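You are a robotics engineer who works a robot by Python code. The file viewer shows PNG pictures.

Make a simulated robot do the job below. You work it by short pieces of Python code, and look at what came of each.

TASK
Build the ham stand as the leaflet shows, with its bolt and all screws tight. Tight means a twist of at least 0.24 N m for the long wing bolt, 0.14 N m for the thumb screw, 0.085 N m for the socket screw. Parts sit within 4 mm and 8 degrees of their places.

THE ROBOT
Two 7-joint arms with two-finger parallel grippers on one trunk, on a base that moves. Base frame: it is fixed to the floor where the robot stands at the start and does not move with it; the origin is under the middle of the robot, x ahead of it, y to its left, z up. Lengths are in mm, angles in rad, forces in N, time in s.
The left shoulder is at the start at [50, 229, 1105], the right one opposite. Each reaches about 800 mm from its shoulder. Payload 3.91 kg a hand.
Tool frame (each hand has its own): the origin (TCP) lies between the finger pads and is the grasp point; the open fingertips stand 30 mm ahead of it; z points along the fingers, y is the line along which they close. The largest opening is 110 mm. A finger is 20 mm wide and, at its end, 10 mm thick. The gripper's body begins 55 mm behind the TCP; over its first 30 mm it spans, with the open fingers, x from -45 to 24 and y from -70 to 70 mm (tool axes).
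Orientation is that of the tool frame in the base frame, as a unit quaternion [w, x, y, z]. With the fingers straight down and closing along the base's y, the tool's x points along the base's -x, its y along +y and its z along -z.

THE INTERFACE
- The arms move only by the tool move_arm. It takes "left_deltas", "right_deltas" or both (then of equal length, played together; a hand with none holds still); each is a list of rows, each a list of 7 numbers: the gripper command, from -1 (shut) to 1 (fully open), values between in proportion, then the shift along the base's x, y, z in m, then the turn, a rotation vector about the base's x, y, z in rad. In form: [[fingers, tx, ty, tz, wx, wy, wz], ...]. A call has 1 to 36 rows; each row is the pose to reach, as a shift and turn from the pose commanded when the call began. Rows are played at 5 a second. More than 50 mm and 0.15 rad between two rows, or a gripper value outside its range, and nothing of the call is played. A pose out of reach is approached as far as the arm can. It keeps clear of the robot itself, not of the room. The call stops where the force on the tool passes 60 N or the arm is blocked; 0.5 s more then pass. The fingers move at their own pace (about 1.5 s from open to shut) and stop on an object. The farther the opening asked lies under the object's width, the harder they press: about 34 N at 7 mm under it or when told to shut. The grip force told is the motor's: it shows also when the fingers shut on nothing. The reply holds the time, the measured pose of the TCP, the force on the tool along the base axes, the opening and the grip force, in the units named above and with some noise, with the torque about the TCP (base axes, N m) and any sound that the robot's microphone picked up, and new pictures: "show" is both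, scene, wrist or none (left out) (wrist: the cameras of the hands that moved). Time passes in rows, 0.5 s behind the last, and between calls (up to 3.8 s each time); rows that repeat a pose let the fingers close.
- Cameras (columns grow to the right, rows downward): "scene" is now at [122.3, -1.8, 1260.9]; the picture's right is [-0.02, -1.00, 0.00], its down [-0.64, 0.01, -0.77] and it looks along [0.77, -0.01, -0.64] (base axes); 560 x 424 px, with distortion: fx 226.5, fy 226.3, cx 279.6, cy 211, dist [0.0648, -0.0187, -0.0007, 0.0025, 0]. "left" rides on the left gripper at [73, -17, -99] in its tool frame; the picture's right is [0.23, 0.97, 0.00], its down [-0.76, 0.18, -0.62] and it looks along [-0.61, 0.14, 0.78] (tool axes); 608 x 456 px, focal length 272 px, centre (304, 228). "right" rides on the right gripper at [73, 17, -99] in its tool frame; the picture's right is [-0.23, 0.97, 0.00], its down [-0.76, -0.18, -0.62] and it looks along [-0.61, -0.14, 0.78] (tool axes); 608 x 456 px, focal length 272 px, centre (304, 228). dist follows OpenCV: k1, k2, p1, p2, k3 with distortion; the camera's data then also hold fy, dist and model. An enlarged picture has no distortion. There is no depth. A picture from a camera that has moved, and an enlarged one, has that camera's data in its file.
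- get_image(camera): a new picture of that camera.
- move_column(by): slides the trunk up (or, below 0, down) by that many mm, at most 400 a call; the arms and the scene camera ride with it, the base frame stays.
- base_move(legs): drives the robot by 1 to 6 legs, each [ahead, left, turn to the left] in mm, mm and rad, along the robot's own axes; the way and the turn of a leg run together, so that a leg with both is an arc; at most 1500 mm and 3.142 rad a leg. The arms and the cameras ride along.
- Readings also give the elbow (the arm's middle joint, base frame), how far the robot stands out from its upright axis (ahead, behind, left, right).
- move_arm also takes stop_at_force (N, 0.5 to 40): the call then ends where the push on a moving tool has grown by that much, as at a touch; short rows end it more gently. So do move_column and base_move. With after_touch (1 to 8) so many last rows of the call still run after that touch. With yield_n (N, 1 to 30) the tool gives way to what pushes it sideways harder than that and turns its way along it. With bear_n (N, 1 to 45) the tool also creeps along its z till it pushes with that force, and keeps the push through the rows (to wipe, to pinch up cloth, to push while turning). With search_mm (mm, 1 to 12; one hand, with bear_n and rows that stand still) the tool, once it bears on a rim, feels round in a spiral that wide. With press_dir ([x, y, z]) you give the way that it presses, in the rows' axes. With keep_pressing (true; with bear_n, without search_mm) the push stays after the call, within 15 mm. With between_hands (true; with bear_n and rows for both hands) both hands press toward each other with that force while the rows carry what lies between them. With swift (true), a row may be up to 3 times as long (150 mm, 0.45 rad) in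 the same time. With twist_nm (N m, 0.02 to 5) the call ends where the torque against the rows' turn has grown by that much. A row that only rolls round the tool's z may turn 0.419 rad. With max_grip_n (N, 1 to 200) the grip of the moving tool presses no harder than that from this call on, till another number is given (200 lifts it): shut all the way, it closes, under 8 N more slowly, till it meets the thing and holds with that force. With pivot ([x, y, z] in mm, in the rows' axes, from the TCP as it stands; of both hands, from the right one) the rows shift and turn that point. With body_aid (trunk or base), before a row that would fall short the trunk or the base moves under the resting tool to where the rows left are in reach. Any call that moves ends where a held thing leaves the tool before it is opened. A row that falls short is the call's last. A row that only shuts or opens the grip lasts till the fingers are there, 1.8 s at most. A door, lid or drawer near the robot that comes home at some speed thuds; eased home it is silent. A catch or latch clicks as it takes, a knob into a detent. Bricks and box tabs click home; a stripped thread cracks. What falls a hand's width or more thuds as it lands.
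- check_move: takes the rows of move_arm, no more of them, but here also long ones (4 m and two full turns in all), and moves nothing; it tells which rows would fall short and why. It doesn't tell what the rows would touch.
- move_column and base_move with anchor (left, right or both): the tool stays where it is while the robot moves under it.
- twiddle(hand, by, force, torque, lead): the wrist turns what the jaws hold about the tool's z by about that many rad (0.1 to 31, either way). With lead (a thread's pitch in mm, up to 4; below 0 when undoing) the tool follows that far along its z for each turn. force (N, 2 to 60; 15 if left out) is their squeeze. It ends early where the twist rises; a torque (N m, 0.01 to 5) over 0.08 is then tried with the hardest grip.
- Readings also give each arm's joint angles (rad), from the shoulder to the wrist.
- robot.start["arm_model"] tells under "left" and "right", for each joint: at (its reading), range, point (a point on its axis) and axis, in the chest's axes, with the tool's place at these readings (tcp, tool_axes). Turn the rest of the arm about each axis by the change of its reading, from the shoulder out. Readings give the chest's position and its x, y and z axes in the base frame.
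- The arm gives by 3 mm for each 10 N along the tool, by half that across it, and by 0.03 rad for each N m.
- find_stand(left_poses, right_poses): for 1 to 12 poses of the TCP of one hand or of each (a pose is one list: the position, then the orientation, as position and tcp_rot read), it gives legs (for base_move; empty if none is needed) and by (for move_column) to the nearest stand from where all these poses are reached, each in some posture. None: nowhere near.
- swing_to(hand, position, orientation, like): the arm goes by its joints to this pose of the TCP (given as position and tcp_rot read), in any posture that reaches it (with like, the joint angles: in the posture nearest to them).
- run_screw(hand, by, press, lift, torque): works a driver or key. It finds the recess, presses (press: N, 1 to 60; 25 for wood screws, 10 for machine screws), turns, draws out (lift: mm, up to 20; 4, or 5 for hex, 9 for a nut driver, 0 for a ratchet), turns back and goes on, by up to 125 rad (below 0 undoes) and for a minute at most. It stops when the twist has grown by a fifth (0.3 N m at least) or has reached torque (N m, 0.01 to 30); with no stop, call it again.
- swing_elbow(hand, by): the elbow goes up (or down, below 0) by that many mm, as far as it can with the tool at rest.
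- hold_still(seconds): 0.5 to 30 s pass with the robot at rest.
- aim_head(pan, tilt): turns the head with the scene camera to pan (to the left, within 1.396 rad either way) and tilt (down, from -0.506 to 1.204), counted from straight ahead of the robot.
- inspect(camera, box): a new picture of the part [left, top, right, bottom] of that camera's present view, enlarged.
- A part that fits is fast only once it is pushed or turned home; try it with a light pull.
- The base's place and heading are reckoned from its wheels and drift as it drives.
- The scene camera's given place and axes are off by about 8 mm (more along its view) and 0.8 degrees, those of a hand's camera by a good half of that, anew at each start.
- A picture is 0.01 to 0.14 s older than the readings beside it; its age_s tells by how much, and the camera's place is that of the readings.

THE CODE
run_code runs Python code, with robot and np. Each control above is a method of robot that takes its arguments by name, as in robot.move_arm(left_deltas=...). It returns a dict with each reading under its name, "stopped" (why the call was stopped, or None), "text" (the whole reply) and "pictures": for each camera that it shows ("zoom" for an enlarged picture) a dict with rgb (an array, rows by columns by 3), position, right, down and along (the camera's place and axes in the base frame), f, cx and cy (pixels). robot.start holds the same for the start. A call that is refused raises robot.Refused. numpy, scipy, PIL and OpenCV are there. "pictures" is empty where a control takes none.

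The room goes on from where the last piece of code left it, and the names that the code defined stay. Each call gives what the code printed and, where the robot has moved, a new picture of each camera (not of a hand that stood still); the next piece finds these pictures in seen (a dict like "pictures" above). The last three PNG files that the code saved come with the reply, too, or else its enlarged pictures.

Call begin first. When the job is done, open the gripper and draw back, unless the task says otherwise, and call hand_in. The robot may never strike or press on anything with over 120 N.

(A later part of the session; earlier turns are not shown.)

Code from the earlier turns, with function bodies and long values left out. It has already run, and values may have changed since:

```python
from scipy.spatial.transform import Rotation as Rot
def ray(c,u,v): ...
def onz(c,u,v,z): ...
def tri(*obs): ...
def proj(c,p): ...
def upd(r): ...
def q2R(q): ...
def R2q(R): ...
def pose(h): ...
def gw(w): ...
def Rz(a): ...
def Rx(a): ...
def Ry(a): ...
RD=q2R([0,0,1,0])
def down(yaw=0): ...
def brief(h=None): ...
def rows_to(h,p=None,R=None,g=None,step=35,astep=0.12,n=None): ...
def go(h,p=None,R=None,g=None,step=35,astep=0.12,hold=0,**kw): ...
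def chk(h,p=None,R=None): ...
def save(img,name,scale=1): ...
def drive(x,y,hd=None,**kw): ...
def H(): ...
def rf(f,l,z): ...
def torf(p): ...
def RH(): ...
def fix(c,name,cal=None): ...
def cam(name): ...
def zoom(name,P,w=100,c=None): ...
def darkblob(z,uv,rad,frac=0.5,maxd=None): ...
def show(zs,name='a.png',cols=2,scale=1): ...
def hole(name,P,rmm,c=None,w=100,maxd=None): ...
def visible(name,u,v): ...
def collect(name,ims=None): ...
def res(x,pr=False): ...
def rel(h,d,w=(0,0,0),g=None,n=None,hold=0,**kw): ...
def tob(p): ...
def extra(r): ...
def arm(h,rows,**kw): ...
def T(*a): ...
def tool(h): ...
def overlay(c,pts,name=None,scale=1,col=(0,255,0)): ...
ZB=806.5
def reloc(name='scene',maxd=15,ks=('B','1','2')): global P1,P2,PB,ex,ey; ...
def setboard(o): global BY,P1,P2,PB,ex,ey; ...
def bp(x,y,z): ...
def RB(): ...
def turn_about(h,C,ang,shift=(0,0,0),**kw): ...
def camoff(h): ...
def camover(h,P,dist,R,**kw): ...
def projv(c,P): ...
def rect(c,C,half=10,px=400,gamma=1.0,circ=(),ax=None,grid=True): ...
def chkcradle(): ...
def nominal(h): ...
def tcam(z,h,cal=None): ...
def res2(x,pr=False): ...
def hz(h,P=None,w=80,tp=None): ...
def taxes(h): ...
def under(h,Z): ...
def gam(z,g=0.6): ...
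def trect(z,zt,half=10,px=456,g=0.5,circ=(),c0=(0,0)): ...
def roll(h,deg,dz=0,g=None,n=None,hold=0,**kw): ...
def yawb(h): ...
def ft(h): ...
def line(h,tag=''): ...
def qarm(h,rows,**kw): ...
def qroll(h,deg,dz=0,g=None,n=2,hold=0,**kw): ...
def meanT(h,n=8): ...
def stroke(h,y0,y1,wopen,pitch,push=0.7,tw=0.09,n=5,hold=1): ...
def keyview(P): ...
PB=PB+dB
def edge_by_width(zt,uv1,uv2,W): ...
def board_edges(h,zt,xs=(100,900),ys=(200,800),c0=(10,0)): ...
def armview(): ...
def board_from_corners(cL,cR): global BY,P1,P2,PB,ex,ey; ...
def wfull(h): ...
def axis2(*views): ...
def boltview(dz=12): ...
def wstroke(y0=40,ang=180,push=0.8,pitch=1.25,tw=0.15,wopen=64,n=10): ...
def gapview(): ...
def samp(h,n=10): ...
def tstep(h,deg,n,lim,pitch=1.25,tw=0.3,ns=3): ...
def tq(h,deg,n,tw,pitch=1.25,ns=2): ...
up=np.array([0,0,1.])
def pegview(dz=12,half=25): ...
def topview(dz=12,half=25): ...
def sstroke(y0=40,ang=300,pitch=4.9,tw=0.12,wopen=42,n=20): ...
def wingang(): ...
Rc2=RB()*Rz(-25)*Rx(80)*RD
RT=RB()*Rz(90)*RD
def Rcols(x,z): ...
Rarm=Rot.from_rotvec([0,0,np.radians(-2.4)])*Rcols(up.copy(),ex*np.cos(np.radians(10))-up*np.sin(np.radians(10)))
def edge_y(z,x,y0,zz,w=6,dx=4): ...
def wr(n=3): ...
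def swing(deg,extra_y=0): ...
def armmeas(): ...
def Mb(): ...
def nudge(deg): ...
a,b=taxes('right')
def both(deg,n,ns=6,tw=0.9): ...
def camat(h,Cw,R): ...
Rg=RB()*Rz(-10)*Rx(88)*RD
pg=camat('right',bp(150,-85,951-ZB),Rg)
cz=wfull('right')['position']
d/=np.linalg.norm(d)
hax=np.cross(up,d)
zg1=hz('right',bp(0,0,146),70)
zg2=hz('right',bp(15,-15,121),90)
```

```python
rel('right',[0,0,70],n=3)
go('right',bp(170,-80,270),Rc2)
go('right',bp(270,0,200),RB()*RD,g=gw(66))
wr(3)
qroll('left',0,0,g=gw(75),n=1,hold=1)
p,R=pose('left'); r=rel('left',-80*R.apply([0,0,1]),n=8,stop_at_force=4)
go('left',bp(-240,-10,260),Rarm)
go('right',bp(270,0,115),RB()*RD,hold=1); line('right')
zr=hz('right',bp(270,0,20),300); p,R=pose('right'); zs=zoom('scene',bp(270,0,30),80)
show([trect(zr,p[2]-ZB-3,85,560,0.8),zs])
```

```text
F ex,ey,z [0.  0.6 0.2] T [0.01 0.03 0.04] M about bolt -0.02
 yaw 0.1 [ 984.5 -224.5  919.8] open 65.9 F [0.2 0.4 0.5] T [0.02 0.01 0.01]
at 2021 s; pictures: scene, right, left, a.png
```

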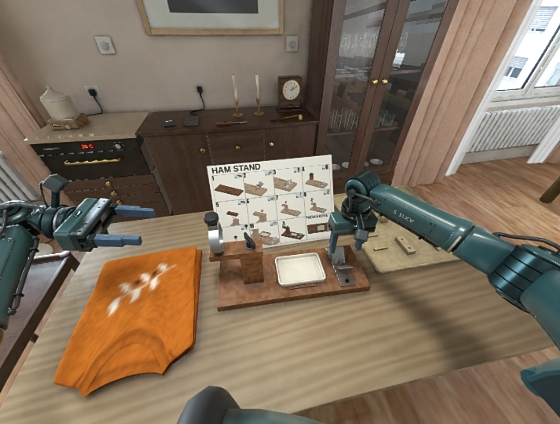

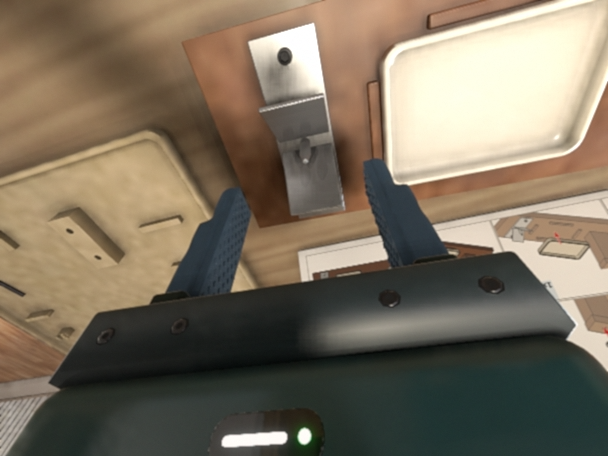

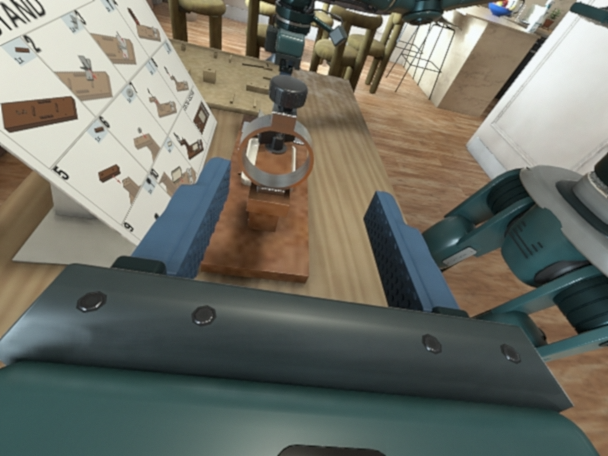

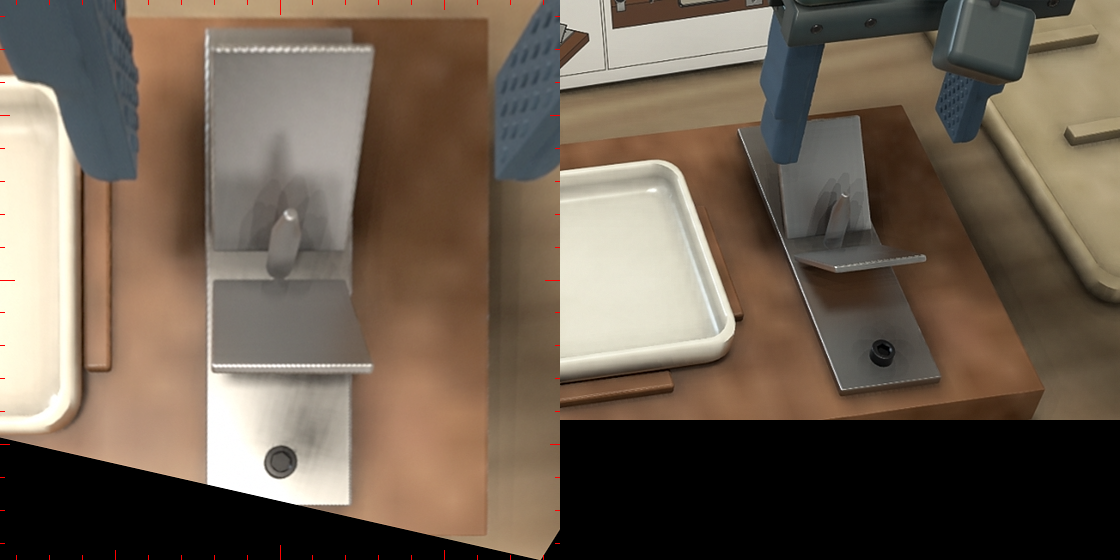

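```python
a,b=taxes('right'); rel('right',-0.3*a-20*b,n=1)
p,R=pose('right'); r=rel('right',[0,0,ZB+42-p[2]],n=8,hold=1,stop_at_force=3); line('right')
if not r['stopped']:
    qroll('right',0,0,g=-1,n=1,hold=3); line('right')
    PC=bp(270,0,0)
    def Mc():
        F,Tq=ft('right'); p,_=pose('right'); return float(Tq[2]+np.cross((p-PC)/1000,F)[2])
    def series(n=8,k=4):
        out=[]
        for i in range(n):
            v=[]
            for j in range(k): upd(robot.hold_still(seconds=0.5)); v.append(Mc())
            out.append(round(np.mean(v),2))
        return out
    print(series(2))
    def ctw(deg):
        p,_=pose('right'); d=p-PC; d[2]=0; sh=Rot.from_rotvec([0,0,np.radians(deg)]).apply(d)-d
        rel('right',sh,w=[0,0,np.radians(deg)],n=2); print(deg,round(Mc(),2),series(),ft('right')[0])
    ctw(-1.2)
```

```text
yaw 0.1 [1004.2 -222.2  849.5] open 65.9 F [-0.3 -0.8 -1.1] T [0. 0. 0.]
 yaw 0.1 [1004.4 -222.7  849.4] open 40.0 F [-0.8 -1.  -0.8] T [0.02 0.02 0.03]
[np.float64(-0.02), np.float64(0.0)]
-1.2 0.52 [np.float64(0.57), np.float64(0.57), np.float64(0.54), np.float64(0.53), np.float64(0.52), np.float64(0.5), np.float64(0.5), np.float64(0.5)] [-0.2 -0.3 -0.3]
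at 2047 s; pictures: scene, right
```

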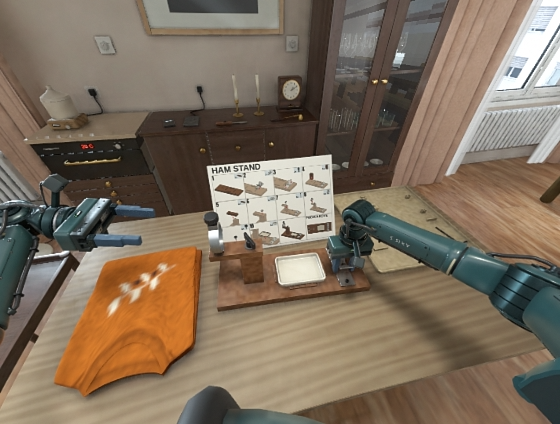

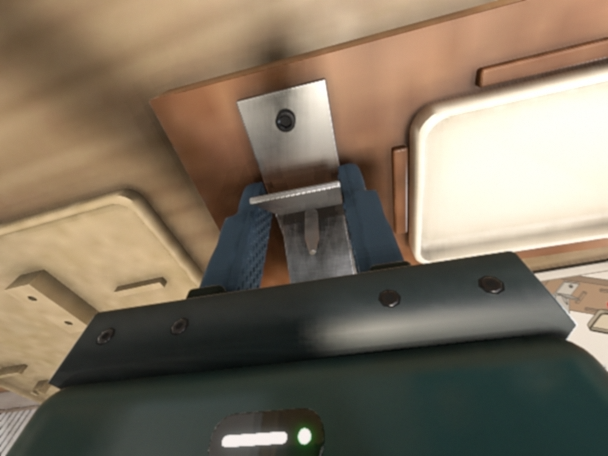

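```python
ctw(2.3)
ctw(-1.1)
```

```text
2.3 -0.69 [np.float64(-0.71), np.float64(-0.72), np.float64(-0.7), np.float64(-0.68), np.float64(-0.69), np.float64(-0.68), np.float64(-0.67), np.float64(-0.66)] [-0.6 -3.5 -0.3]
-1.1 -0.1 [np.float64(-0.05), np.float64(-0.07), np.float64(-0.06), np.float64(-0.05), np.float64(-0.07), np.float64(-0.07), np.float64(-0.06), np.float64(-0.06)] [-0.5 -2.5  0. ]
at 2081 s; pictures: scene
```

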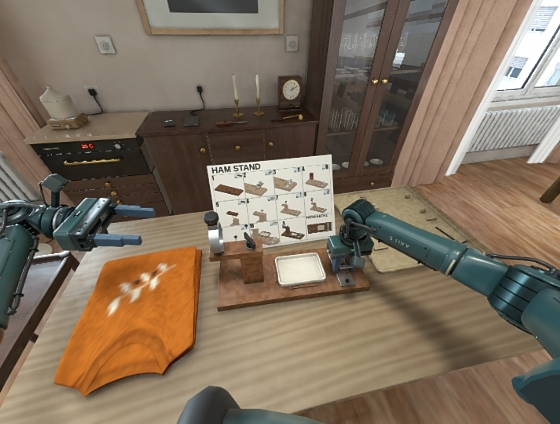

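```python
qroll('right',0,0,g=gw(66),n=1,hold=1)
r=rel('right',[0,0,70],n=5,stop_at_force=4); r=rel('right',[0,0,130],n=4)
go('right',bp(200,-40,360),RB()*RD,g=1)
go('left',rf(400,300,1130),Rarm); go('left',rf(380,280,1140),RH()*RD,g=1)
roll('right',-270,n=24); line('right')
go('right',bp(-43,17,1160-ZB),RT,hold=2); line('right')
z,an=armmeas()
upd(robot.hold_still(seconds=30)); z,an=armmeas()
zr=hz('right',bp(-45,0,141),330)
show([rect(zr,bp(-45,0,0),100,600,0.8),rect(zr,bp(-81,0,1064.5-ZB),30,600,0.6,circ=[(0,0,15.5)])])
```

```text
yaw 89.9 [1032.2 -287.3 1165.7] open 109.9 F [0.4 0.2 0.8] T [0.02 0.03 0.  ]
 yaw 89.9 [1009.1 -535.1 1159.1] open 109.9 F [0.2 0.1 0. ] T [-0.02  0.03 -0.02]
arm [ 23.15 -22.65] [ 22.9 -21.9] ang 0.20 board [ 79.75 -80.15] [ 79.95 -78.9 ] ang 0.40
arm [ 23.5 -22.4] [ 23.2  -21.65] ang 0.18 board [ 80.2  -79.65] [ 80.4  -78.45] ang 0.38
at 2131 s; pictures: scene, right, left, a.png
```

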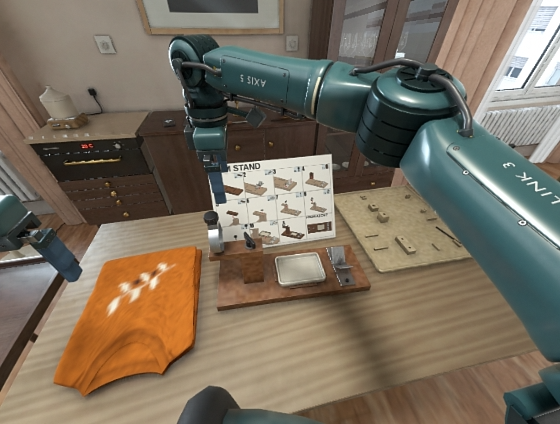

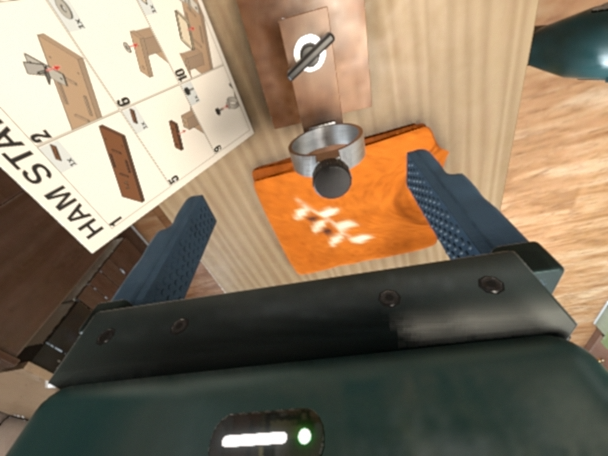

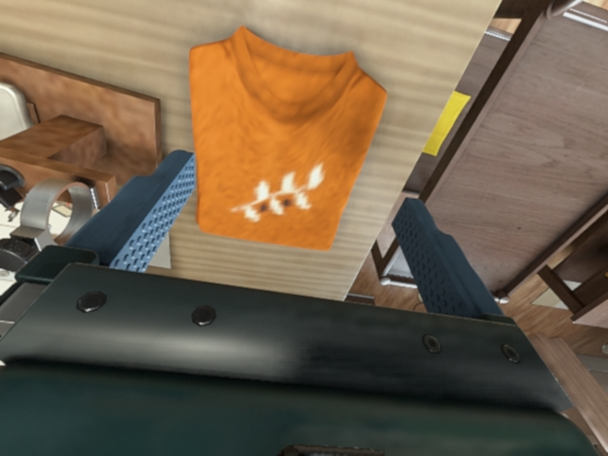

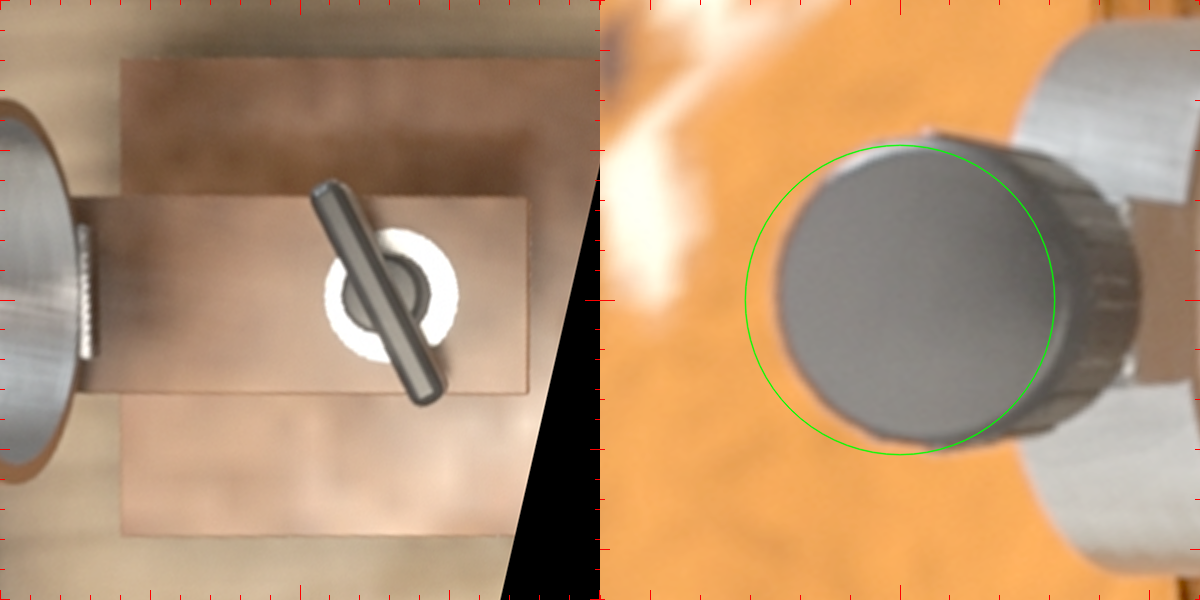

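```python
go('right',rf(420,-300,1170),RT,g=1)
roll('right',180,n=16); roll('right',90,n=8)
go('right',rf(330,-380,1150),RH()*RD,g=1)
go('left',rf(330,330,1150),RH()*RD,g=1)
line('right'); line('left')
z1=zoom('scene',(285,258),200); z2=zoom('scene',(410,235),130); z3=zoom('scene',bp(-45,0,190),80); z4=zoom('scene',bp(200,0,15),110)
show([z1,z2,z3,z4])
```

```text
yaw 3.5 [1146.7 -113.6 1150. ] open 109.9 F [0.7 0.9 0.3] T [-0.01 -0.02  0.03]
 yaw 3.9 [1289.9 -808.3 1150.5] open 109.9 F [ 0.2 -0.8  0.6] T [-0.04  0.    0.01]
at 2141 s; pictures: scene, right, left, a.png
```

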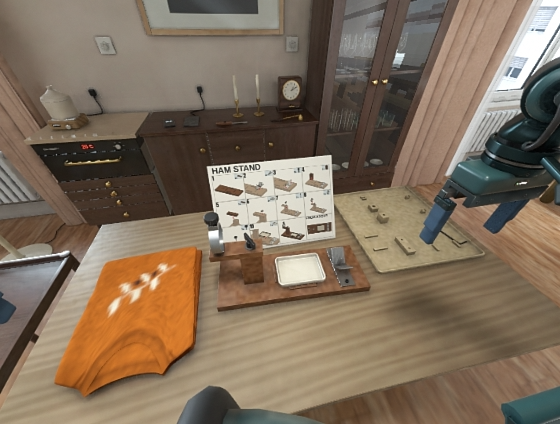

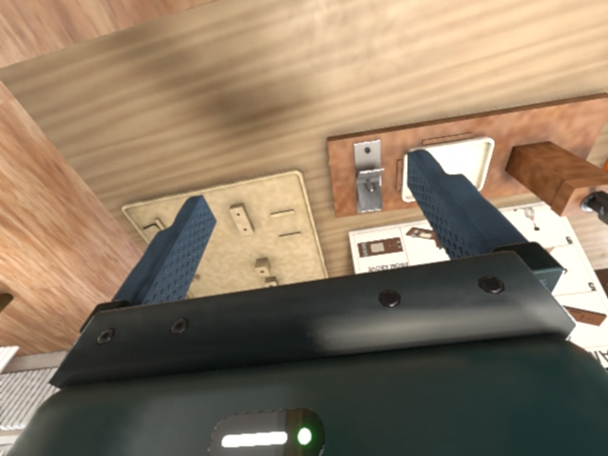

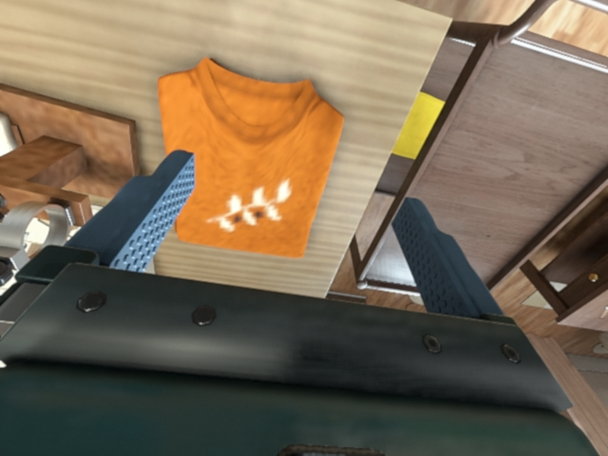

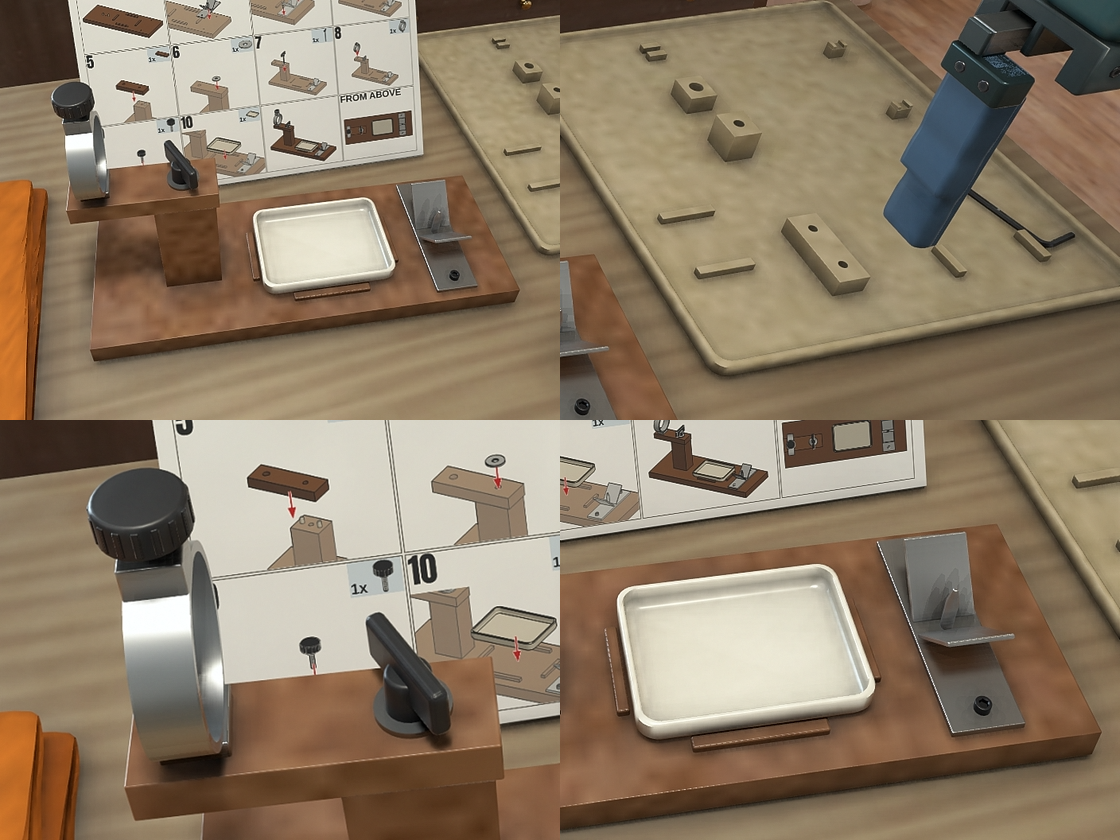

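Request:
hand_in()

```text
Handed in.
```

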